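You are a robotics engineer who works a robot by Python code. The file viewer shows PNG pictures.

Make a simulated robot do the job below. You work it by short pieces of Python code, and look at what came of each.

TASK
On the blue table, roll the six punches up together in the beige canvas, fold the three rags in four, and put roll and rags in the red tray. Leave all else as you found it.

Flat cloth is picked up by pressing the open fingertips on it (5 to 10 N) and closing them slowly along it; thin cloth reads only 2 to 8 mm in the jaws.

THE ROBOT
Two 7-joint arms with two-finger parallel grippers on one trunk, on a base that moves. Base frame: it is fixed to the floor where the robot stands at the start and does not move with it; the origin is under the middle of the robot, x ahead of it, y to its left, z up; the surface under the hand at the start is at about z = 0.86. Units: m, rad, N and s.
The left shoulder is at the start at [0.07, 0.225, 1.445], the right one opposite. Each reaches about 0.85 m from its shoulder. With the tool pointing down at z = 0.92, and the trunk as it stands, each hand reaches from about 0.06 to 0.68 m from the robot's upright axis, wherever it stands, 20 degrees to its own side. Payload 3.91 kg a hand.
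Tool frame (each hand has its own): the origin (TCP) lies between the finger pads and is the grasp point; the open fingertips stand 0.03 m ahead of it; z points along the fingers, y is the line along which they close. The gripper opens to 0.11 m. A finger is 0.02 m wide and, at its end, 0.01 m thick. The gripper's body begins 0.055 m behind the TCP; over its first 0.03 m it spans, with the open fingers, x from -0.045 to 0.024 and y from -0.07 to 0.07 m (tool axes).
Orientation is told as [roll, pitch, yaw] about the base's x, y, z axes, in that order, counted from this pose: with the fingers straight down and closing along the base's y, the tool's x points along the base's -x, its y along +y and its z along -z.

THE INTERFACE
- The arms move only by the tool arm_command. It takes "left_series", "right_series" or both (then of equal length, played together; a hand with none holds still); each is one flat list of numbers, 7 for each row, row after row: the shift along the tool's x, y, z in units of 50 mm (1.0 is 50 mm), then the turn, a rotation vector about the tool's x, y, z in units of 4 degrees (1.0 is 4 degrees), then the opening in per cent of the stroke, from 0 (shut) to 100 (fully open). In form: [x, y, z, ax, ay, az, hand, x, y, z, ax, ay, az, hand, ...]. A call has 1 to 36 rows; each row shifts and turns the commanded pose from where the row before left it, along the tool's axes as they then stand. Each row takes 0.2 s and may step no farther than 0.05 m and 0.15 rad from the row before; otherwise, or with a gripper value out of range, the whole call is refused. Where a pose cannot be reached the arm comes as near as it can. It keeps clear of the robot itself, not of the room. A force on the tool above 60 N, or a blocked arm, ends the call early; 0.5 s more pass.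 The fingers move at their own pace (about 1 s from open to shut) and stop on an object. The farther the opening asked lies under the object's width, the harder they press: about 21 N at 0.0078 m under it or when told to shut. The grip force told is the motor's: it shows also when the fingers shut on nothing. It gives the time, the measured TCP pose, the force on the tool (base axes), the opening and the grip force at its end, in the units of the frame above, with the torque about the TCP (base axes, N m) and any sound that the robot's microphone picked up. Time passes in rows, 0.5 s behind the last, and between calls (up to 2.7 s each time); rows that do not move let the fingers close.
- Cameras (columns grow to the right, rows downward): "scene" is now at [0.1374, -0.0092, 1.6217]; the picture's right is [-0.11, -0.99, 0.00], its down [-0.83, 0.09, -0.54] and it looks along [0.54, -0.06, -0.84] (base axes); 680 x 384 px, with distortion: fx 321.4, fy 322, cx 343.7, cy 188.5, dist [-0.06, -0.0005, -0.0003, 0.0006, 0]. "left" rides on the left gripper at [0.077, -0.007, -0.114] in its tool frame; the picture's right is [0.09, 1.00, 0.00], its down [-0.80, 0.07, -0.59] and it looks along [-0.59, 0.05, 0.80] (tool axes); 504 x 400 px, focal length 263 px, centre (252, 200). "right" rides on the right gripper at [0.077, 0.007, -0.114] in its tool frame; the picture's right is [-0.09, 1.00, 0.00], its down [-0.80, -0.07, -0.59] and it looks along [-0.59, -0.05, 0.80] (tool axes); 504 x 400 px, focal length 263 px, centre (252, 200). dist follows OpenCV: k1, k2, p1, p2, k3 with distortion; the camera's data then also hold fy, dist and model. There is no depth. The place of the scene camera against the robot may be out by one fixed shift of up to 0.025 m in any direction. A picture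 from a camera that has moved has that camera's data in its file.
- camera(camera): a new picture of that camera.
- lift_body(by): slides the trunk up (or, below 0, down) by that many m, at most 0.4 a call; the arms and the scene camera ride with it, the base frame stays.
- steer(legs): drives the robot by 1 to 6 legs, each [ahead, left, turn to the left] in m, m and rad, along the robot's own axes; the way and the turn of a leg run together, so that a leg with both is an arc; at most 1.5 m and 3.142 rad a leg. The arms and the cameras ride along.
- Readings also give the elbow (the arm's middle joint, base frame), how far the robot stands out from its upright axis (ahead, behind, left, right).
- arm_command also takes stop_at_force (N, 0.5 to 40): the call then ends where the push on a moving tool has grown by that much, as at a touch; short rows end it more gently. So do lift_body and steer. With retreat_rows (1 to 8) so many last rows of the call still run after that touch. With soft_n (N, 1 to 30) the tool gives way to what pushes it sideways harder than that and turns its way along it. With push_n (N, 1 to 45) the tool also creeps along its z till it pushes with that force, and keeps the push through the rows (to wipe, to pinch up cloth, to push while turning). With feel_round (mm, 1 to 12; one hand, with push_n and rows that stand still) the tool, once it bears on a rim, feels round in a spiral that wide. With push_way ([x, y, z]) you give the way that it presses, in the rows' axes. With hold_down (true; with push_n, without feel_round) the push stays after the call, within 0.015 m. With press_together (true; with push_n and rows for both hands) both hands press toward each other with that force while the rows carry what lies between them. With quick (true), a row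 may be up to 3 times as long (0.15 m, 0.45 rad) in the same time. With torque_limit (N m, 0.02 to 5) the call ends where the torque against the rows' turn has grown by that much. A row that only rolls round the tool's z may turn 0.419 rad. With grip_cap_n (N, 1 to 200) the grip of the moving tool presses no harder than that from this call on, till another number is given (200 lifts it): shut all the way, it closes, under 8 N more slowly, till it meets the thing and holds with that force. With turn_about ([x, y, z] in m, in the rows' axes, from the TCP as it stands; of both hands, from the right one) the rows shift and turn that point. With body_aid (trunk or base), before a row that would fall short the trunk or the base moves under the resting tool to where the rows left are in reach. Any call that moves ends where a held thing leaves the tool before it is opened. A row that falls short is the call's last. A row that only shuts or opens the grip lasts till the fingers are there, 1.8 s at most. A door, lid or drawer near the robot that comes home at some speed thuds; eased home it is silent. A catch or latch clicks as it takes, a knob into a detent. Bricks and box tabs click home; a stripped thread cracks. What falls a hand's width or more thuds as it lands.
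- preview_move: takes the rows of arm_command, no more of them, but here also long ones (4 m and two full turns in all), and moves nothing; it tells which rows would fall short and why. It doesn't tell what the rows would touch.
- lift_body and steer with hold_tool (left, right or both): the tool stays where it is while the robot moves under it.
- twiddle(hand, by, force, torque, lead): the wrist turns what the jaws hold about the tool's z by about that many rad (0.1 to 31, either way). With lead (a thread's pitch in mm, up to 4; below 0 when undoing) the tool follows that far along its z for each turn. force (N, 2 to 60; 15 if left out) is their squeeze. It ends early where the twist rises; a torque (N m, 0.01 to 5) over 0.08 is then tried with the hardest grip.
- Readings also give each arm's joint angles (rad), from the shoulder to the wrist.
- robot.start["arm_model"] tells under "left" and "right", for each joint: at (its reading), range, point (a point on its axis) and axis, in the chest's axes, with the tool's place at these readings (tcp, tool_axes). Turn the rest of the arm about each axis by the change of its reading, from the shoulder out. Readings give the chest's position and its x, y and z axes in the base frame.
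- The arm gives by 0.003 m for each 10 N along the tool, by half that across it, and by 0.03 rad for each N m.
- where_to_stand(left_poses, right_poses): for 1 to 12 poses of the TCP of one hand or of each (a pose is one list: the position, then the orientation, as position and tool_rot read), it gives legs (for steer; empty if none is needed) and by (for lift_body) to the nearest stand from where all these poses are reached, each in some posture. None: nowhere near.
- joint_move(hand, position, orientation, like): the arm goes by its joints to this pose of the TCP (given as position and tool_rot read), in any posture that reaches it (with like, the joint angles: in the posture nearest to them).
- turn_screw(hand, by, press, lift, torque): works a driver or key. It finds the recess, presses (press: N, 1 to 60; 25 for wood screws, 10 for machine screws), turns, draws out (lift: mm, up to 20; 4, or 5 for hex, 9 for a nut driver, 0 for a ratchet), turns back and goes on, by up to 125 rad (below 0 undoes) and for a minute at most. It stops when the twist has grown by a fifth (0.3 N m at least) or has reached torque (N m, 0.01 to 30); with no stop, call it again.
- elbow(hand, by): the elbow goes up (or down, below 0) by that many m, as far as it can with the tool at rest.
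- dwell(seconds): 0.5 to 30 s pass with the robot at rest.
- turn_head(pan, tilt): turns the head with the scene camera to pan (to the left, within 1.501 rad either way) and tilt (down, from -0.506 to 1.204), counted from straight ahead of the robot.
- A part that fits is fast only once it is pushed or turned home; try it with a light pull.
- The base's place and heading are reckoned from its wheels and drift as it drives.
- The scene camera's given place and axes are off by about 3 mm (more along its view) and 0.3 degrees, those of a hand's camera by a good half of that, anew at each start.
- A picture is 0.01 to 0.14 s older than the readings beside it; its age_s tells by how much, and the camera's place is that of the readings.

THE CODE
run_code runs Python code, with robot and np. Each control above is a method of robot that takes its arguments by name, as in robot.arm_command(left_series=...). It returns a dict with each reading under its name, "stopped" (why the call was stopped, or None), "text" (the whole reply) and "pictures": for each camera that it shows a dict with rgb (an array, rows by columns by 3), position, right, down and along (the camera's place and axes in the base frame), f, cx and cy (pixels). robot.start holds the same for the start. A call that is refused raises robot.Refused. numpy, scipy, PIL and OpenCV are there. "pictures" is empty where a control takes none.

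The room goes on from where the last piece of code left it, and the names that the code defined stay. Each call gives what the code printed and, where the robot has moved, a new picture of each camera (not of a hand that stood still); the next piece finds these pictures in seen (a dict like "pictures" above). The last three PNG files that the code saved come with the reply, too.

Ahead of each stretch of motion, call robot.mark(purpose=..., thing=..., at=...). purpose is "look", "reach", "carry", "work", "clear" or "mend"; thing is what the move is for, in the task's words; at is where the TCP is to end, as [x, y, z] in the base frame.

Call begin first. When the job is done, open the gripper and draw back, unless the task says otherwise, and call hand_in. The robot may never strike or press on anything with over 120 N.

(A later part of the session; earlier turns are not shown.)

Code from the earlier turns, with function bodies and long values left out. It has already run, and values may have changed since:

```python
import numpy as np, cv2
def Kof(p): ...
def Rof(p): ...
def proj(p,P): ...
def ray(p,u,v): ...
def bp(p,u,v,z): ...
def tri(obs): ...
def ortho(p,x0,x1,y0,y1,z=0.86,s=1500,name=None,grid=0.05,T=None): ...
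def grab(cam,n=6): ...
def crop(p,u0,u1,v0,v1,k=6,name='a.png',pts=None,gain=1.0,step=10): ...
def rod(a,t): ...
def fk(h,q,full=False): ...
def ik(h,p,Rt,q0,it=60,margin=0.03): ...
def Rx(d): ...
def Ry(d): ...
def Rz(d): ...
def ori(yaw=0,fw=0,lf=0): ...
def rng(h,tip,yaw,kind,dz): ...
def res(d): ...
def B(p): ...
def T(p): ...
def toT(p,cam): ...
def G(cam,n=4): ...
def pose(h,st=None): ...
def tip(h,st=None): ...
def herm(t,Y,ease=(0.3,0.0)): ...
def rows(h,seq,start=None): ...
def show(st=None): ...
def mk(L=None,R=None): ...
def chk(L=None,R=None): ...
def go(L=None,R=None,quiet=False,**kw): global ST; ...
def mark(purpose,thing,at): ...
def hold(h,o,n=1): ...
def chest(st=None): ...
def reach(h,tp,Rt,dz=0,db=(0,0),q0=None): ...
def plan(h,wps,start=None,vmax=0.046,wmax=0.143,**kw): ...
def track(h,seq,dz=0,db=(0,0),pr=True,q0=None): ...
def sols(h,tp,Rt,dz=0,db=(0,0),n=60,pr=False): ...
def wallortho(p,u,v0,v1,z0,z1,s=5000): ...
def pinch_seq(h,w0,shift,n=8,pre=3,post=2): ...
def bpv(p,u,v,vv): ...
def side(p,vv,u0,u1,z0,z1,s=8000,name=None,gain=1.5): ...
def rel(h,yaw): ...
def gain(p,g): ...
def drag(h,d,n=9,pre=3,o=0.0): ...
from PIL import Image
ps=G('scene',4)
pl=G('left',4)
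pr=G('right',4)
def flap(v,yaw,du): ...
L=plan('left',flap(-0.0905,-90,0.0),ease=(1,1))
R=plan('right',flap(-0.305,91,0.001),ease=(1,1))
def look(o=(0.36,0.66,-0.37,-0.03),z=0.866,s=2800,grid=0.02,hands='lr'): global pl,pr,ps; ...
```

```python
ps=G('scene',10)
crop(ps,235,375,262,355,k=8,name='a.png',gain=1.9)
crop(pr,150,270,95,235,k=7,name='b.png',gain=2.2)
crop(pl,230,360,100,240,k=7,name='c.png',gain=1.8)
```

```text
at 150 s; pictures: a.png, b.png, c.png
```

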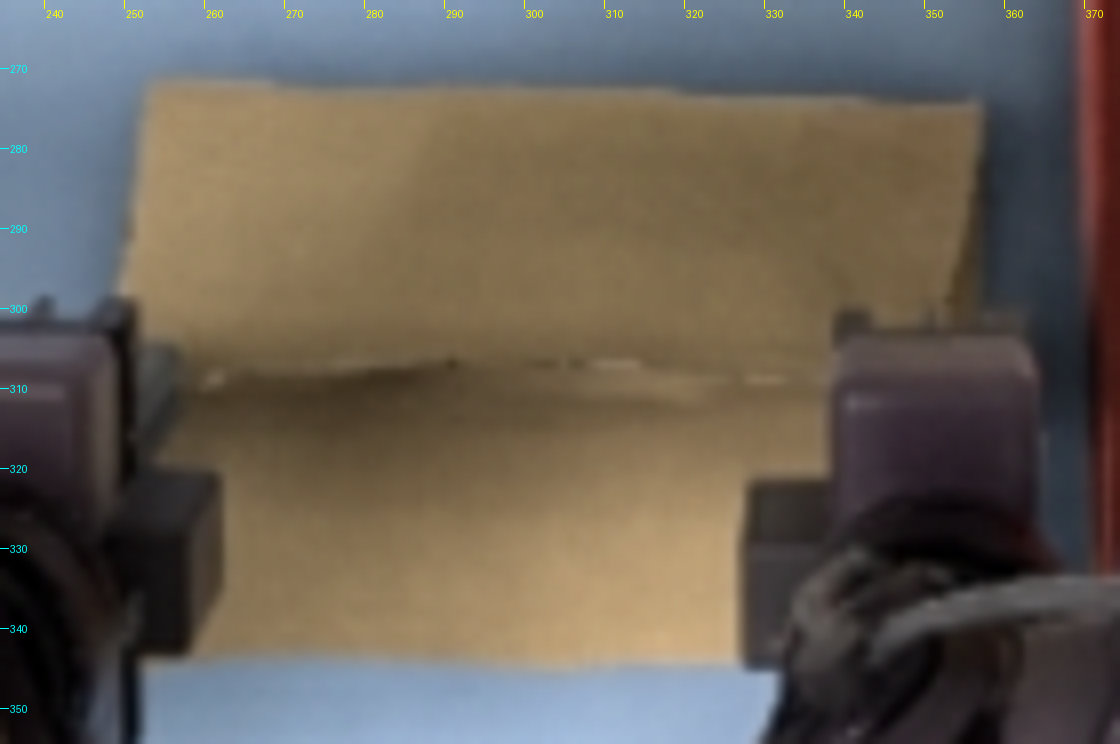

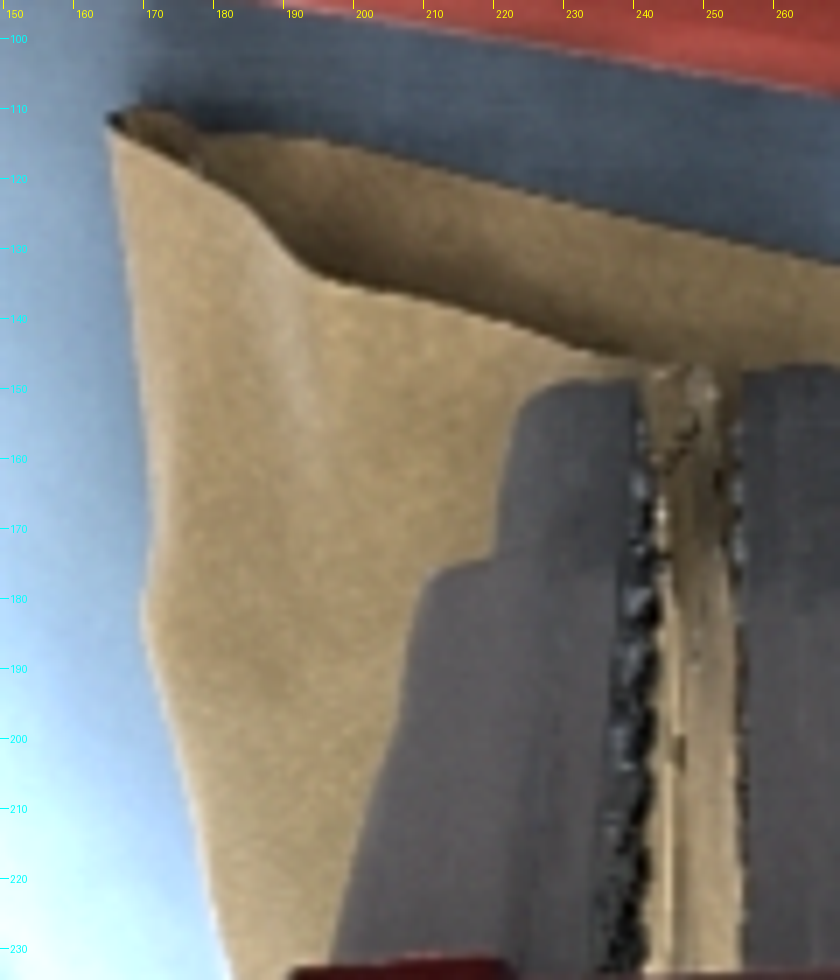

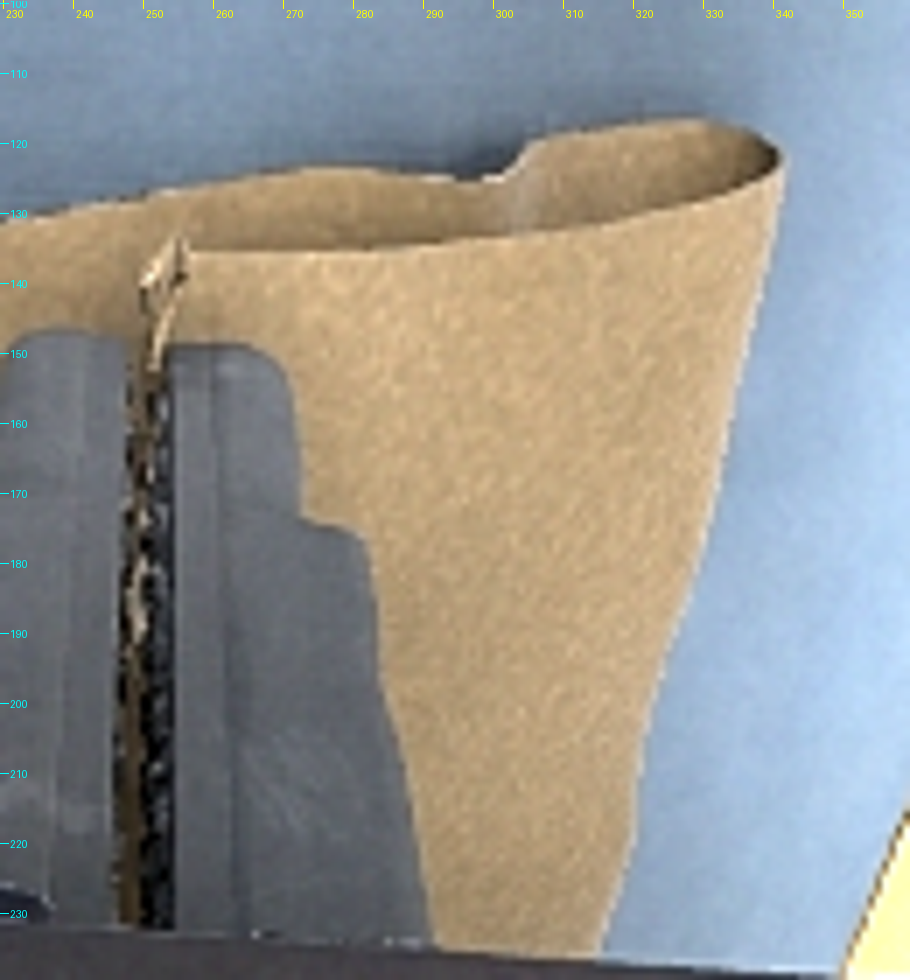

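```python
tl=tip('left');tr=tip('right')
L=plan('left',[(tl+[0,0,0.001],None,0.022,2),(tl+[-0.014,0,0.028],ori(-90,32),0.024,3),((0.475,-0.15,0.945),ori(-90,15),0.06,4),((0.505,-0.205,0.925),ori(-90,0),0.095,5)],ease=(0,1))
R=plan('right',[(tr+[0,0,0.001],None,0.024,2),(tr+[-0.014,0,0.028],ori(91,32),0.026,3),((0.44,-0.36,0.97),ori(91,32),0.03,4),((0.44,-0.41,0.99),ori(91,30),0.03,5)],ease=(0,1))
print(len(L),len(R))
track('left',L);track('right',R)
print(chk(L,R)['text'])
```

```text
14 14
left min J6 -1.09 max err 0.3 last [ 0.71  0.5  -1.28  1.66 -1.44 -0.74  1.    0.01]
right min J6 -1.45 max err 0.3 last [ 1.01  0.88 -2.15  2.33 -0.09 -1.35  0.43  0.03]
left 14 rows; max step 0.026 m 0.090 rad
right 14 rows; max step 0.026 m 0.025 rad
every row is in reach
every row is in reach
at 150 s; pictures: scene
```

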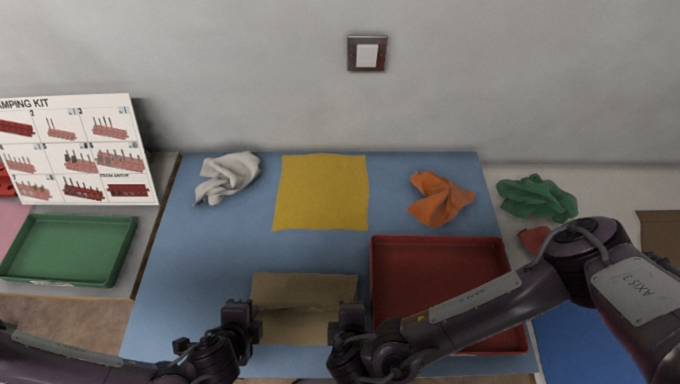

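```python
mark('clear','beige canvas',(0.43,-0.09,0.93))
L=plan('left',[(tl+[0,0,0.001],None,0.022,2),(tl+[-0.012,0,0.034],ori(-90,32),0.026,4)],ease=(0,1))
R=plan('right',[(tr+[0,0,0.001],None,0.024,2),(tr+[-0.012,0,0.034],ori(91,32),0.026,4)],ease=(0,1))
go(L,R)
look()
ps=G('scene',10)
crop(ps,235,375,262,355,k=8,name='o.png',gain=1.9)
```

```text
left tip [ 0.4455 -0.0907  0.9101] z [ 0.533  0.001 -0.846] x [-0.002  1.     0.   ] open 0.026 gf 0.0 F [-0.6  0.5 -2.6] q [ 0.65  1.03 -2.12  2.08  0.71 -0.97 -0.33]
right tip [ 0.4463 -0.3057  0.9106] z [ 0.533  0.002 -0.846] x [ 0.015 -1.     0.007] open 0.0241 gf 0.1 F [ 1.8 -1.   0.2] q [ 0.79  0.44 -2.06  1.91 -0.02 -1.41  0.45]
t 153.1 stopped None chest [ 0.155 -0.287  1.444] {"left joints allow a turn about the tool's z of": [2.967, -4.712], "right joints allow a turn about the tool's z of": [4.887, -4.363], 'stops so far': 2}
at 153 s; pictures: scene, right, left, l.png, r.png, o.png
```

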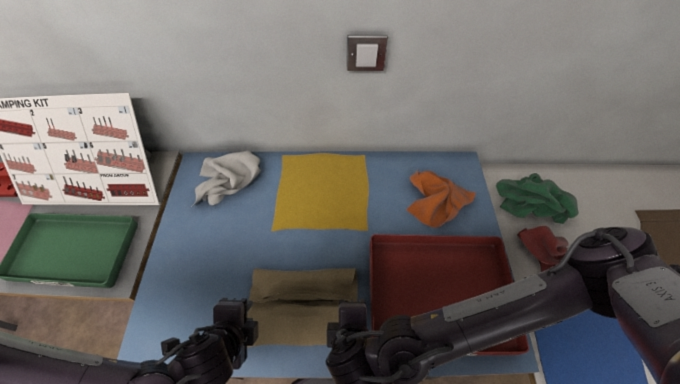

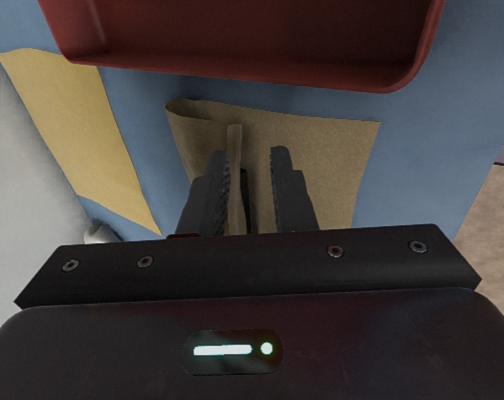

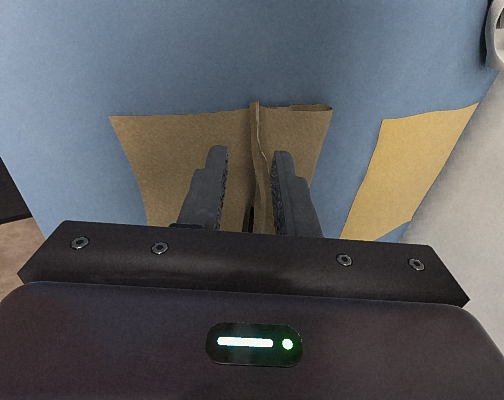

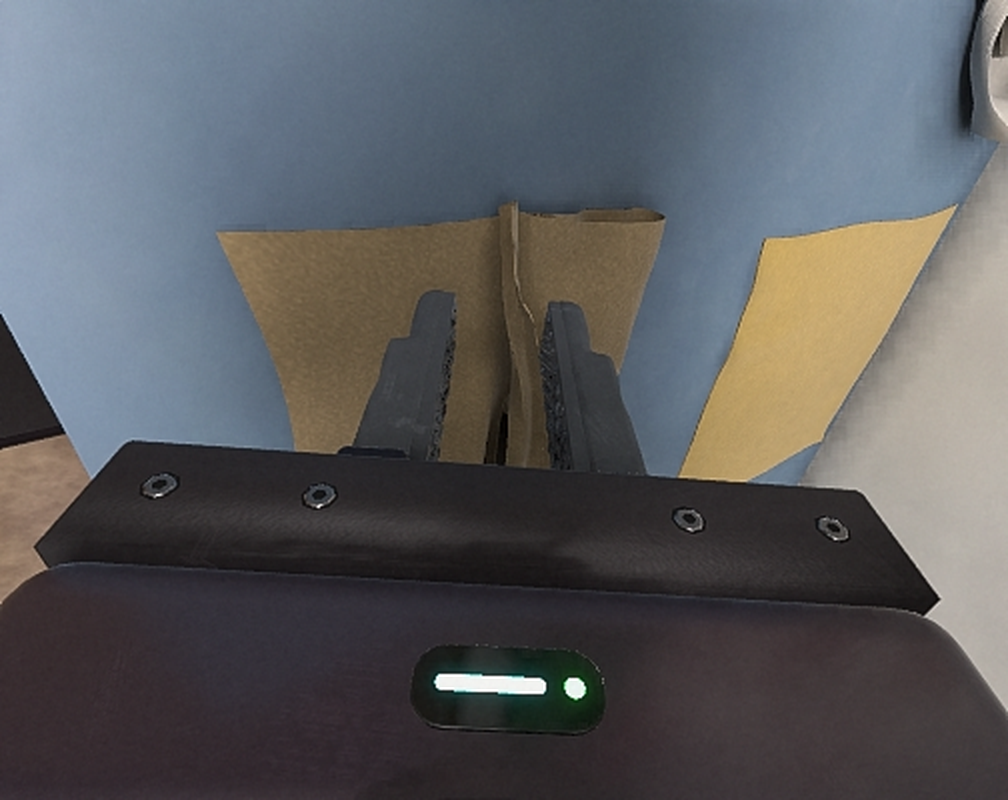

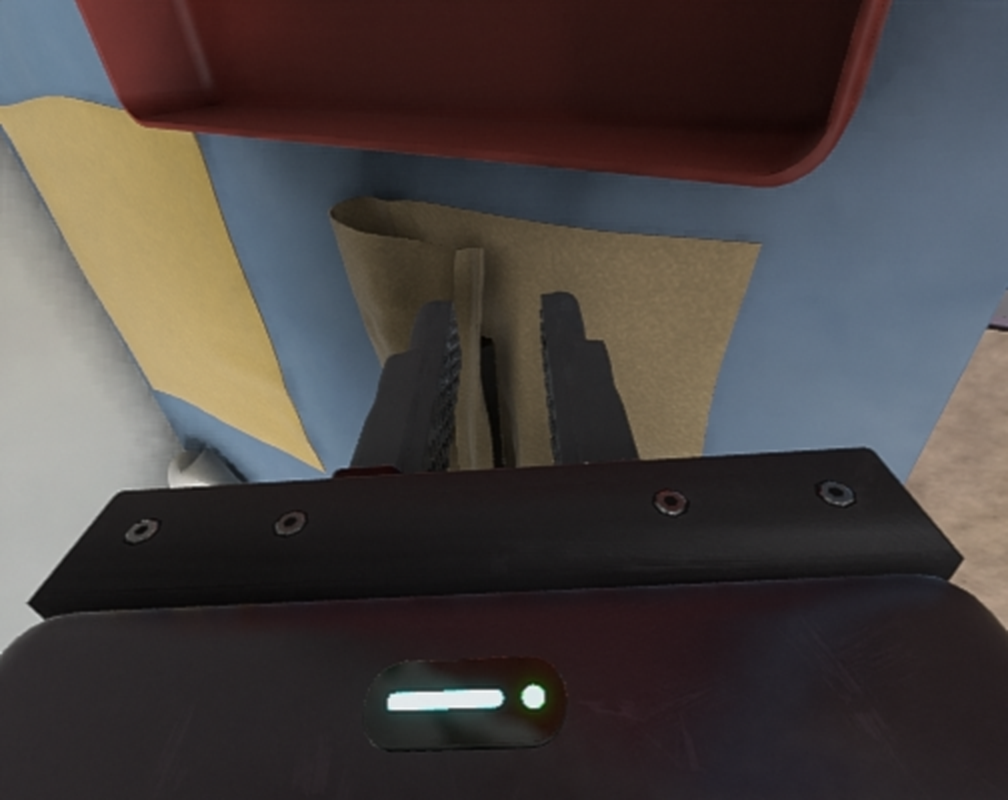

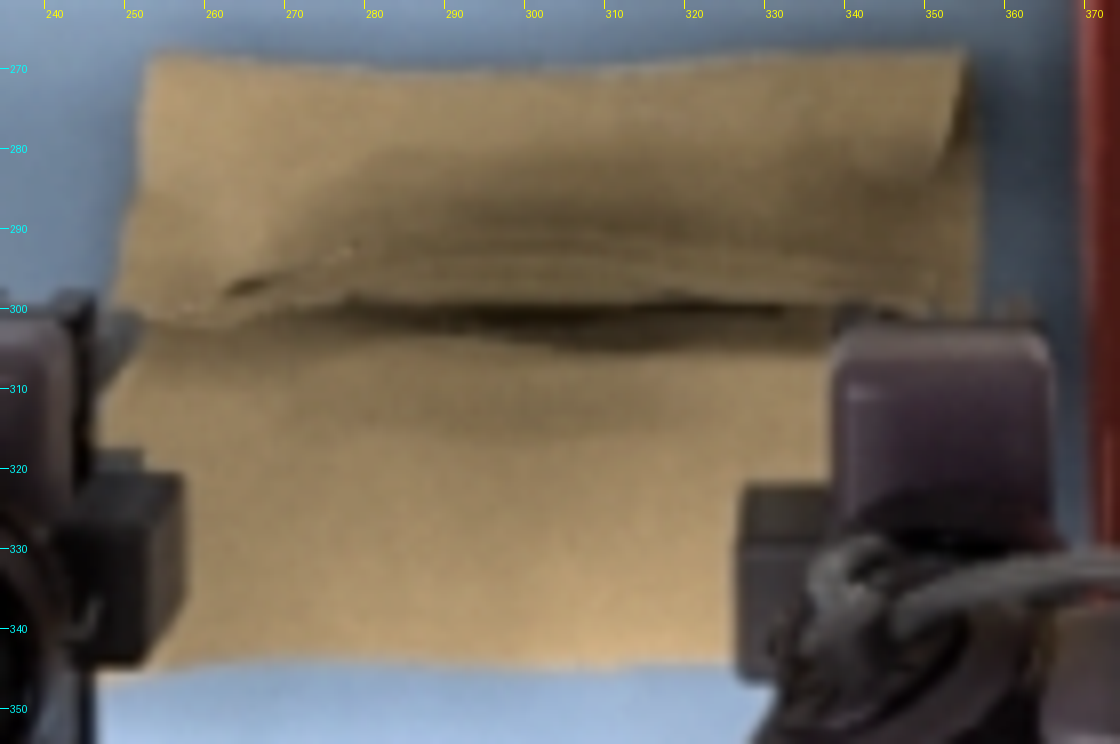

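```python
pl=G('left',8);pr=G('right',8)
crop(pr,150,290,90,240,k=6,name='b.png',gain=2.4)
crop(pl,210,350,90,240,k=6,name='c.png',gain=2.0)
ortho(ps,0.36,0.60,-0.35,-0.05,z=0.873,s=3400,name='o.png',grid=0.02)
```

```text
at 153 s; pictures: b.png, c.png, o.png
```

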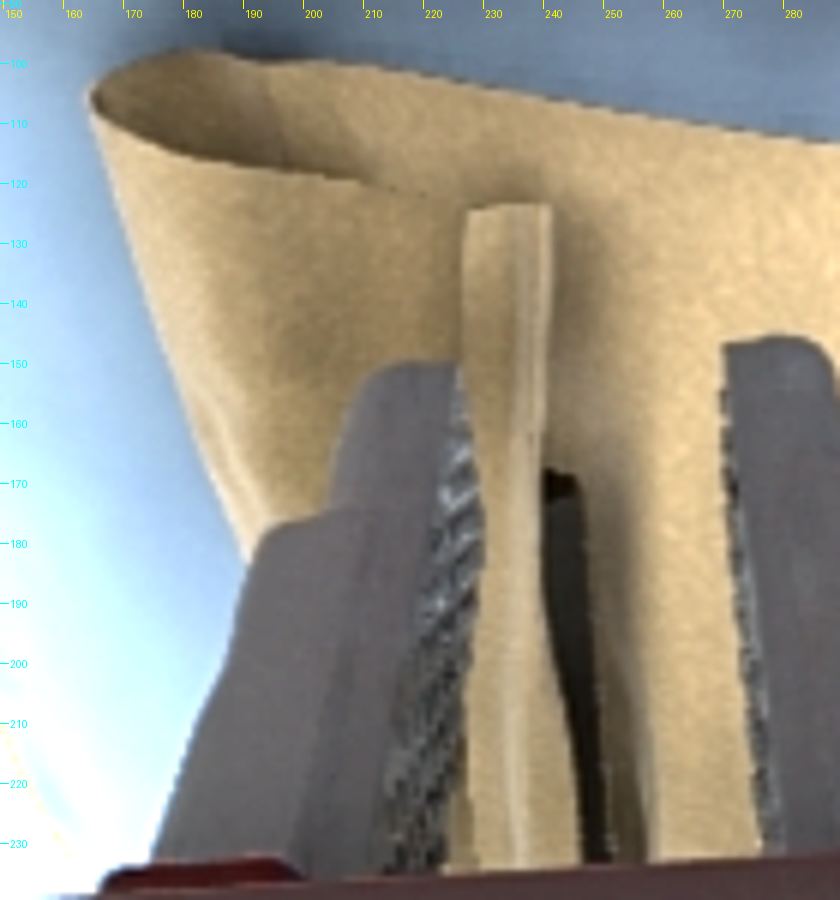

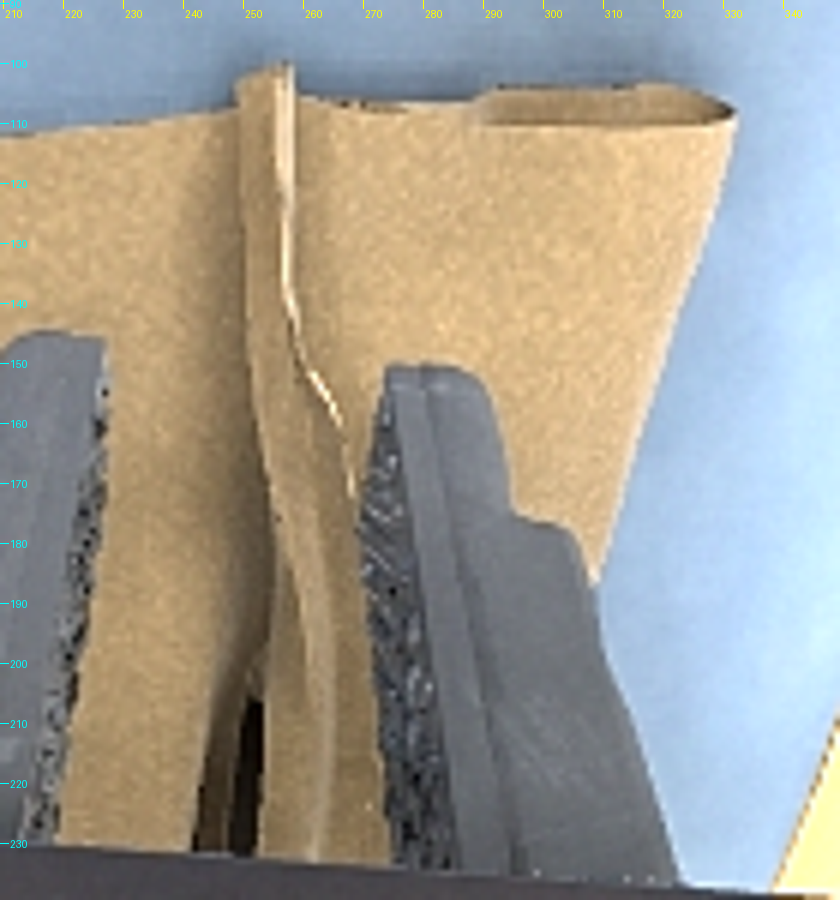

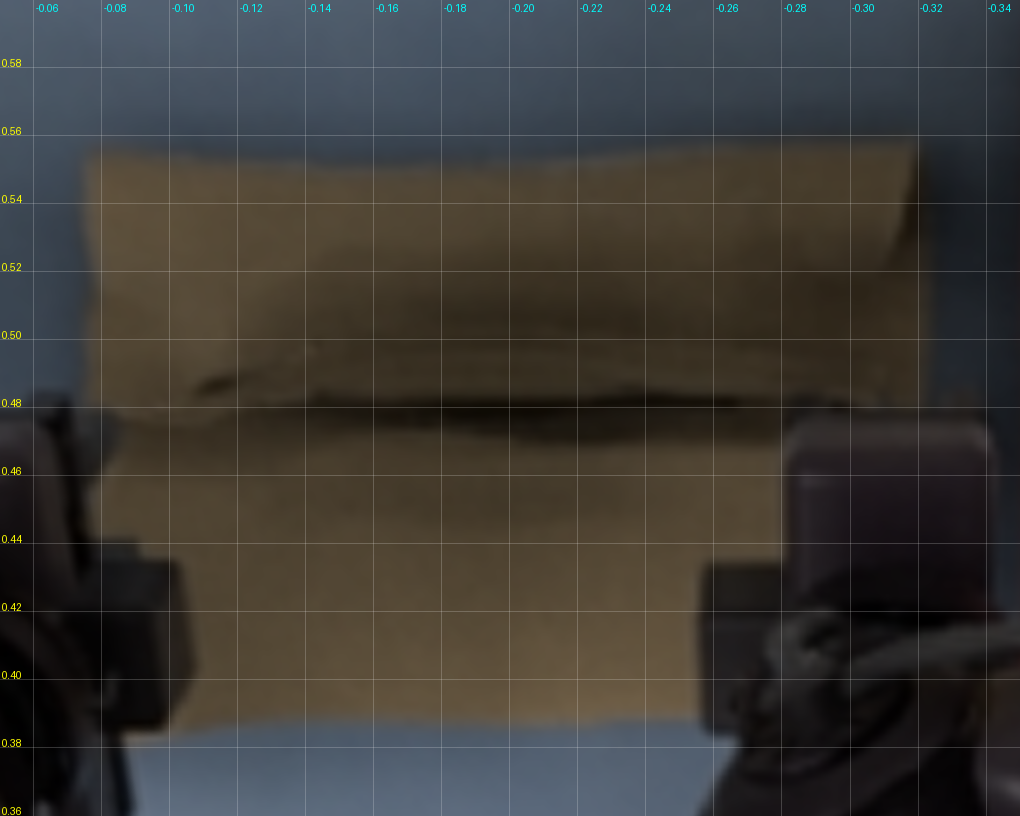

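```python
print(pl['position'] if 'position' in pl else pl.keys(), pr['position'])
for name,px in [('L top corner',(257.5,100.3)),('L fold end',(249,104)),('L top at 140',(257,135)),('L top 160',(266,160)),('L fold 150',(251.5,150))]:
    print(name,[np.round(bp(pl,*px,z),4) for z in (0.863,0.870,0.878)])
for name,px in [('R top corner',(227,124.5)),('R fold end',(241,123.5)),('R top 160',(228,160)),('R fold 160',(240,160)),('B end front',(246,169)),('B front low',(251,230))]:
    print(name,[np.round(bp(pr,*px,z),4) for z in (0.863,0.870,0.878)])
# scene rays
for name,px in [('dark',(265,297.5)),('fold -0.1',(258,302)),('R hem rear',(343,295.5)),('R fold',(335,300))]:
    print(name,[np.round(bp(ps,*px,z),4) for z in (0.863,0.870,0.878)])
```

```text
[ 0.36292857 -0.01418806  1.0292    ] [ 0.36531213 -0.38275504  1.0299    ]
L top corner [array([ 0.4783, -0.0702,  0.863 ]), array([ 0.4735, -0.0679,  0.87  ]), array([ 0.4679, -0.0652,  0.878 ])]
L fold end [array([ 0.4711, -0.0723,  0.863 ]), array([ 0.4665, -0.0699,  0.87  ]), array([ 0.4613, -0.0671,  0.878 ])]
L top at 140 [array([ 0.4812, -0.098 ,  0.863 ]), array([ 0.4762, -0.0945,  0.87  ]), array([ 0.4706, -0.0904,  0.878 ])]
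L top 160 [array([ 0.494 , -0.1234,  0.863 ]), array([ 0.4884, -0.1188,  0.87  ]), array([ 0.4821, -0.1136,  0.878 ])]
L fold 150 [array([ 0.4772, -0.1106,  0.863 ]), array([ 0.4724, -0.1066,  0.87  ]), array([ 0.4669, -0.1019,  0.878 ])]
R top corner [array([ 0.5019, -0.3037,  0.863 ]), array([ 0.4961, -0.307 ,  0.87  ]), array([ 0.4896, -0.3108,  0.878 ])]
R fold end [array([ 0.4873, -0.3066,  0.863 ]), array([ 0.4822, -0.3098,  0.87  ]), array([ 0.4763, -0.3135,  0.878 ])]
R top 160 [array([ 0.5062, -0.2694,  0.863 ]), array([ 0.5003, -0.2742,  0.87  ]), array([ 0.4935, -0.2796,  0.878 ])]
R fold 160 [array([ 0.4924, -0.2725,  0.863 ]), array([ 0.487 , -0.2771,  0.87  ]), array([ 0.481 , -0.2824,  0.878 ])]
B end front [array([ 0.4868, -0.2647,  0.863 ]), array([ 0.4817, -0.2696,  0.87  ]), array([ 0.4758, -0.2753,  0.878 ])]
B front low [array([ 0.488 , -0.1893,  0.863 ]), array([ 0.4829, -0.1974,  0.87  ]), array([ 0.477 , -0.2066,  0.878 ])]
dark [array([ 0.489 , -0.1102,  0.863 ]), array([ 0.4872, -0.1119,  0.87  ]), array([ 0.4851, -0.1139,  0.878 ])]
fold -0.1 [array([ 0.4785, -0.0954,  0.863 ]), array([ 0.4768, -0.0972,  0.87  ]), array([ 0.4748, -0.0993,  0.878 ])]
R hem rear [array([ 0.4953, -0.2909,  0.863 ]), array([ 0.4934, -0.2909,  0.87  ]), array([ 0.4913, -0.2909,  0.878 ])]
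R fold [array([ 0.485 , -0.2725,  0.863 ]), array([ 0.4831, -0.2727,  0.87  ]), array([ 0.4811, -0.2729,  0.878 ])]
at 153 s; pictures: none, as the robot has not moved
```

```python
L=plan('left',[((0.475,-0.100,0.885),ori(-90,14),0.026,4),((0.476,-0.100,0.8685),ori(-90,12),0.025,3),((0.476,-0.100,0.8665),None,0.0,3),(None,None,0.0,2)],ease=(1,0))
R=plan('right',[((0.486,-0.292,0.890),ori(91,14),0.03,4),((0.487,-0.292,0.8695),ori(91,12),0.029,3),((0.487,-0.292,0.8675),None,0.0,3),(None,None,0.0,2)],ease=(1,0))
print(len(L),len(R))
track('left',L);track('right',R)
mark('reach','beige canvas',(0.47,-0.10,0.896))
go(L,R)
look()
```

```text
12 12
left min J6 -0.99 max err 0.3 last [ 0.62  0.93 -1.56  1.87 -0.65 -0.83  0.5   0.26]
right min J6 -1.35 max err 0.3 last [ 0.2   0.35 -1.07  1.63 -0.57 -1.27  0.06  0.25]
left tip [ 0.4755 -0.0999  0.8663] z [ 0.207  0.002 -0.978] x [0.003 1.    0.003] open 0.0017 gf 12.1 F [-0.3 -0.3  0.5] q [ 0.57  0.93 -1.5   1.87 -0.65 -0.85  0.47]
right tip [ 0.4868 -0.2922  0.8675] z [ 0.201 -0.006 -0.98 ] x [ 0.017 -1.     0.01 ] open 0.0021 gf 20.7 F [ 0.8 -0.7  0.2] q [ 0.2   0.35 -1.07  1.64 -0.58 -1.29  0.07]
t 156.3 stopped None chest [ 0.156 -0.287  1.444] {'left_mean force': [-0.11, -0.49, 0.47], 'right_mean force': [1.07, -0.52, 0.36], "left joints allow a turn about the tool's z of": [4.014, -4.887], "right joints allow a turn about the tool's z of": [3.665, -4.712], 'stops so far': 2}
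at 156 s; pictures: scene, right, left, o.png, l.png, r.png
```

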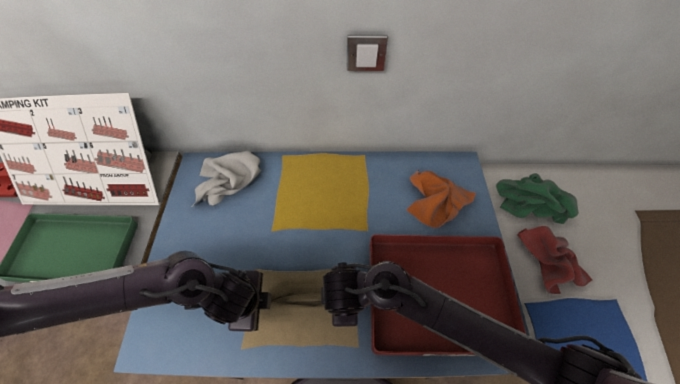

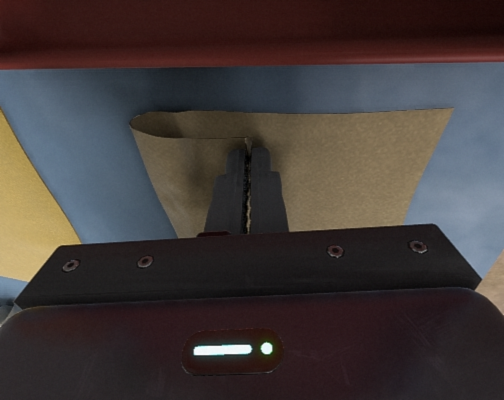

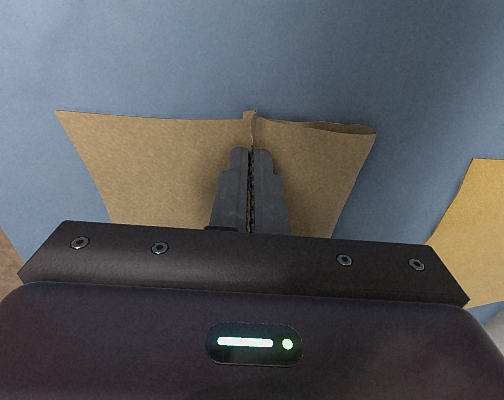

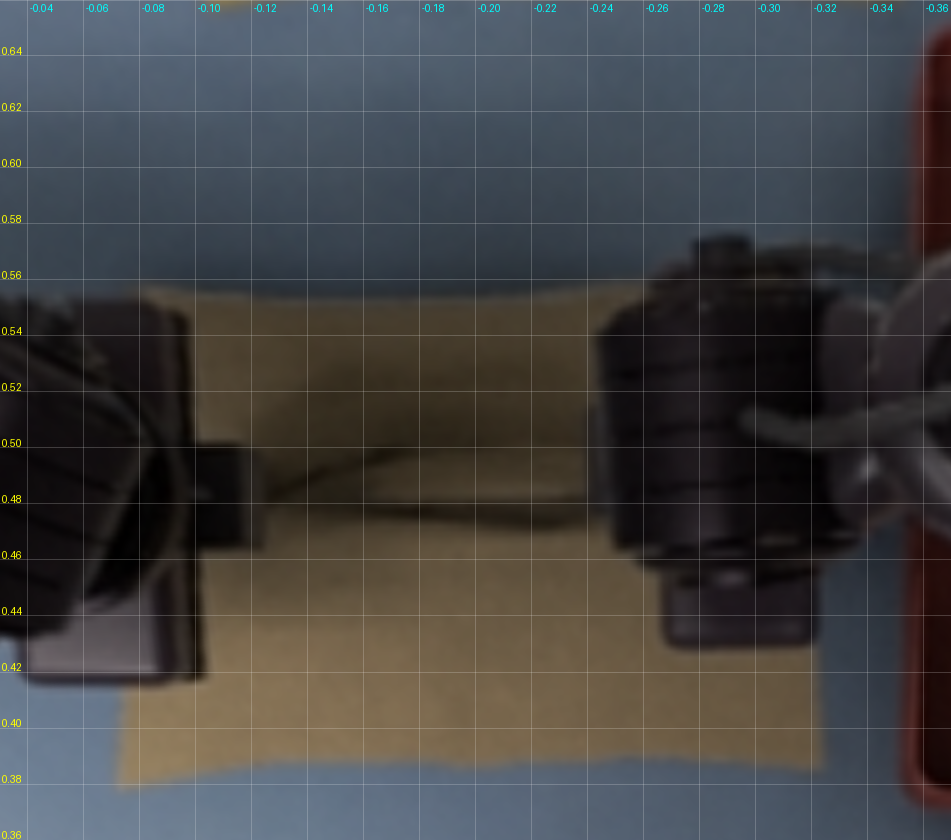

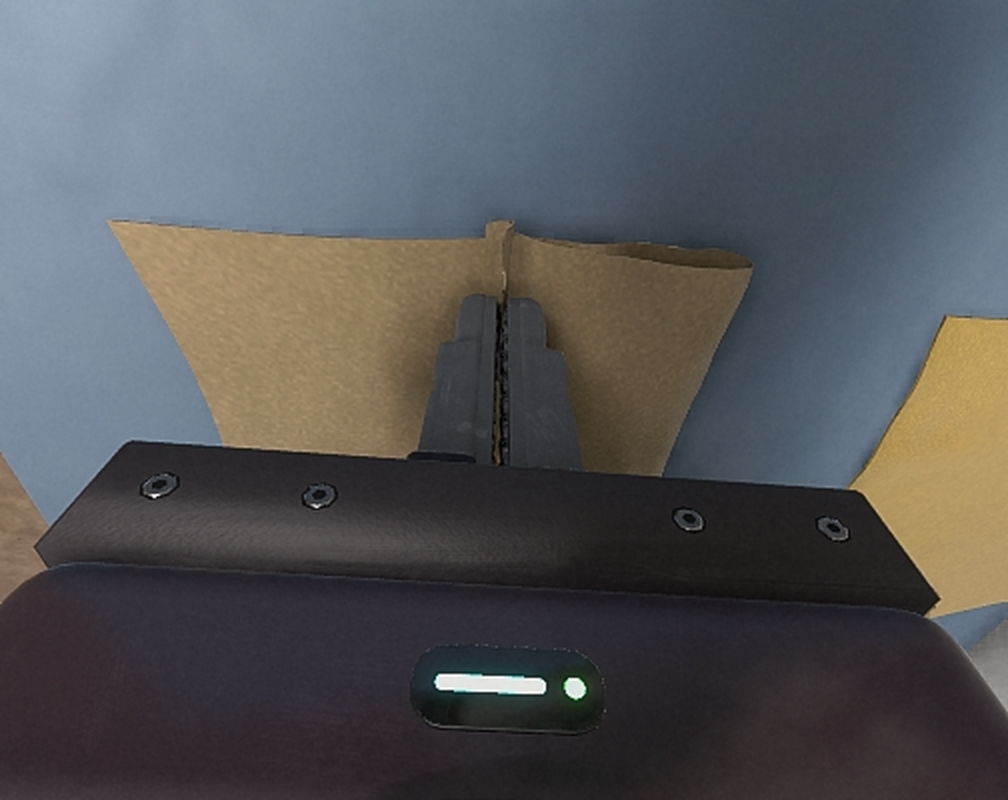

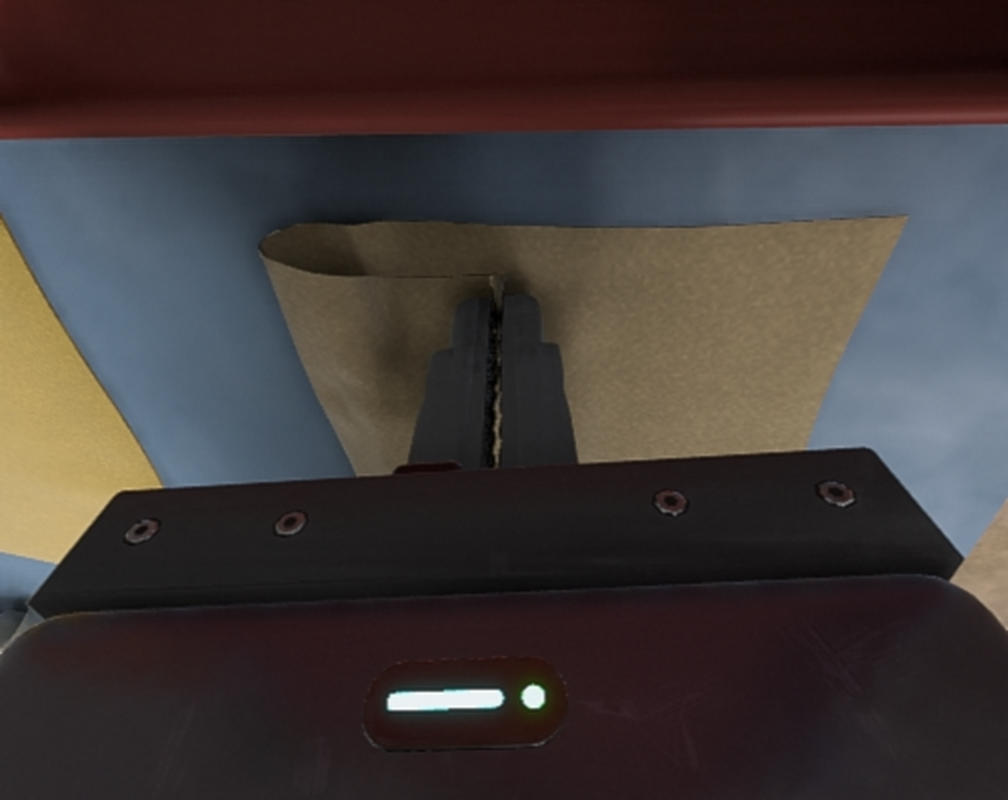

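```python
def lf_(v,yaw,du):
    return [((0.498+du,v,0.91),ori(yaw,16),0.0,3),((0.520+du,v,0.95),ori(yaw,20),0.0,3),((0.518+du,v,0.980),ori(yaw,22),0.0,6)]
L=plan('left',lf_(-0.100,-90,0),ease=(1,1)); R=plan('right',lf_(-0.2925,91,0.003),ease=(1,1))
track('left',L);track('right',R)
mark('work','beige canvas',(0.507,-0.10,1.008))
go(L,R)
look()
```

```text
left min J6 -0.95 max err 0.3 last [ 0.67  1.06 -1.36  2.16 -0.87 -0.95  0.66  0.13]
right min J6 -1.50 max err 0.3 last [ 0.18  0.37 -0.95  1.93 -0.64 -1.5   0.05  0.08]
left tip [ 0.5181 -0.0996  0.9799] z [ 0.375  0.001 -0.927] x [-0.002  1.     0.   ] open 0.0017 gf 11.9 F [-1.2 -0.4 -2.2] q [ 0.64  1.07 -1.34  2.17 -0.87 -0.96  0.65]
right tip [ 0.5206 -0.2928  0.9797] z [ 0.381 -0.003 -0.925] x [ 0.008 -1.     0.007] open 0.0021 gf 21.0 F [ 1.4 -0.7 -0.1] q [ 0.19  0.39 -0.98  1.95 -0.61 -1.51  0.06]
t 159.1 stopped None chest [ 0.156 -0.287  1.444] {"left joints allow a turn about the tool's z of": [4.189, -5.236], "right joints allow a turn about the tool's z of": [4.712, -3.84], 'stops so far': 2}
at 159 s; pictures: scene, right, left, o.png, l.png, r.png
```

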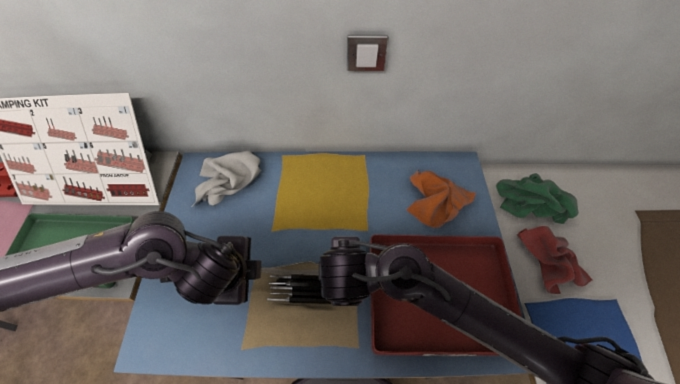

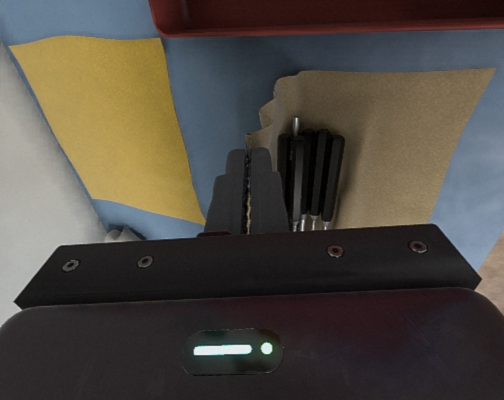

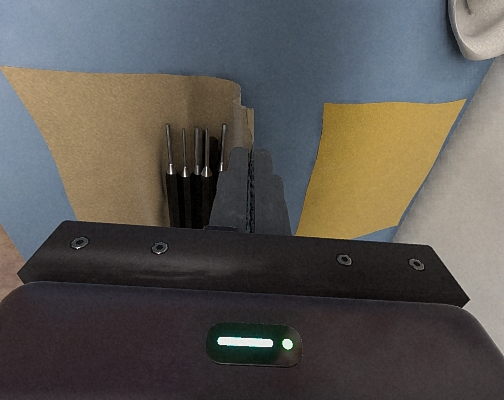

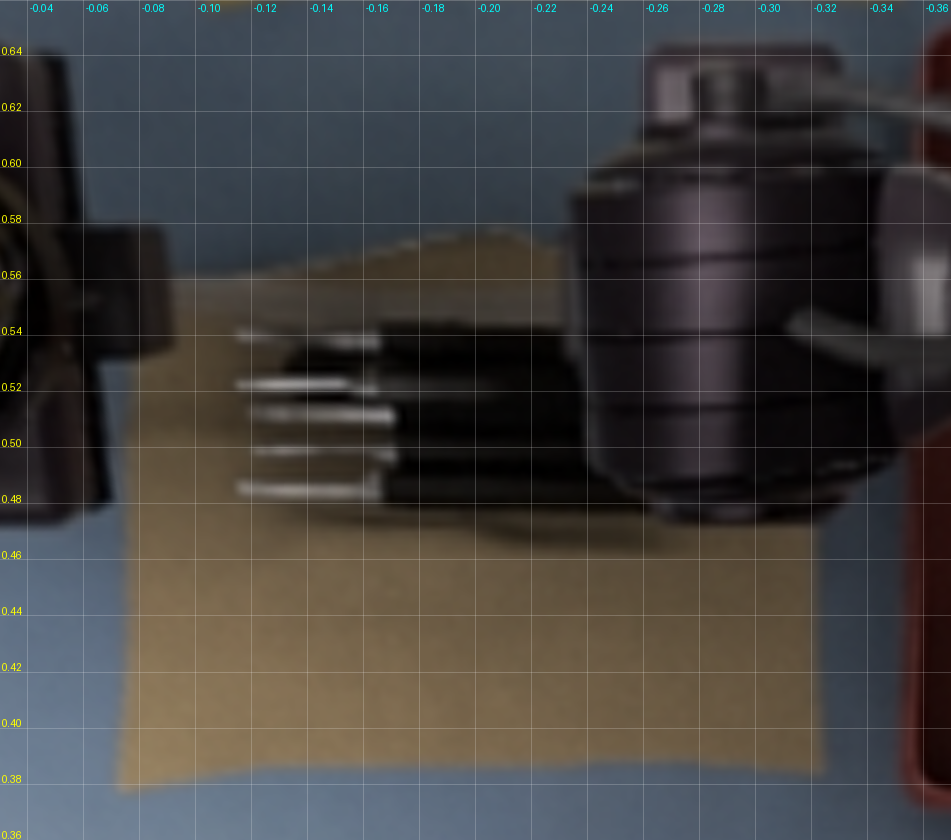

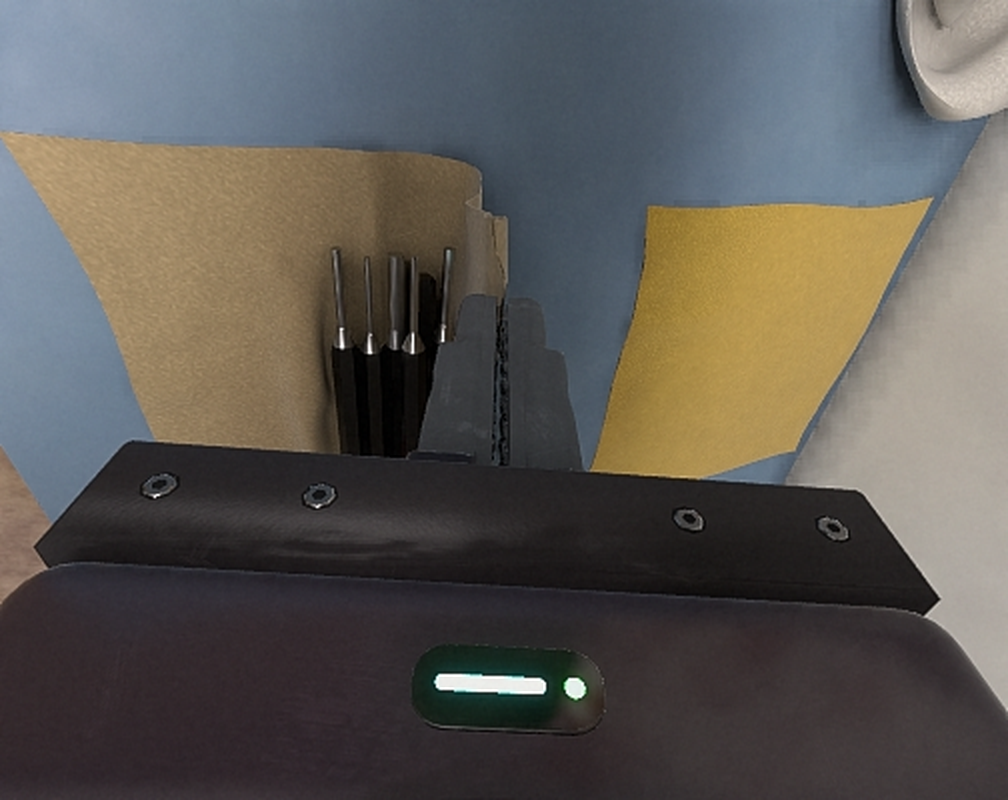

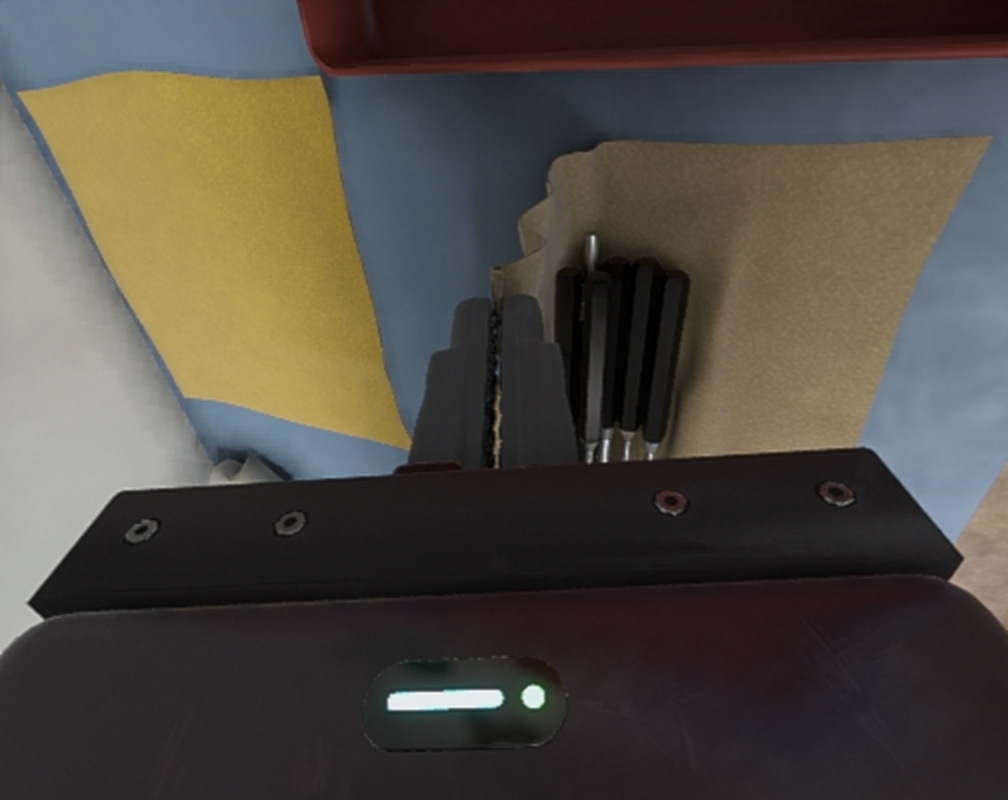

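```python
L=plan('left',[((0.508,-0.099,1.010),ori(-90,26),0.0,7)],ease=(1,1)); R=plan('right',[((0.511,-0.2935,1.010),ori(91,26),0.0,7)],ease=(1,1))
track('left',L);track('right',R)
go(L,R)
look()
```

```text
left min J6 -1.03 max err 0.1 last [ 0.64  1.13 -1.34  2.29 -0.83 -1.03  0.65  0.02]
right min J6 -1.56 max err 0.1 last [ 0.22  0.42 -1.03  2.05 -0.61 -1.56  0.1   0.03]
left tip [ 0.5081 -0.0998  1.0104] z [ 0.432 -0.005 -0.902] x [ 0.     1.    -0.005] open 0.0017 gf 12.4 F [ 1.  -1.7 -3.3] q [ 0.64  1.14 -1.33  2.3  -0.85 -1.02  0.66]
right tip [ 0.5113 -0.2932  1.0098] z [ 0.432  0.003 -0.902] x [ 0.017 -1.     0.005] open 0.0021 gf 21.1 F [ 1.3  0.4 -1.1] q [ 0.2   0.42 -1.02  2.05 -0.61 -1.57  0.09]
t 160.9 stopped None chest [ 0.156 -0.287  1.444] {"left joints allow a turn about the tool's z of": [4.189, -5.236], "right joints allow a turn about the tool's z of": [4.189, -3.665], 'stops so far': 2}
at 161 s; pictures: scene, right, left, o.png, l.png, r.png
```

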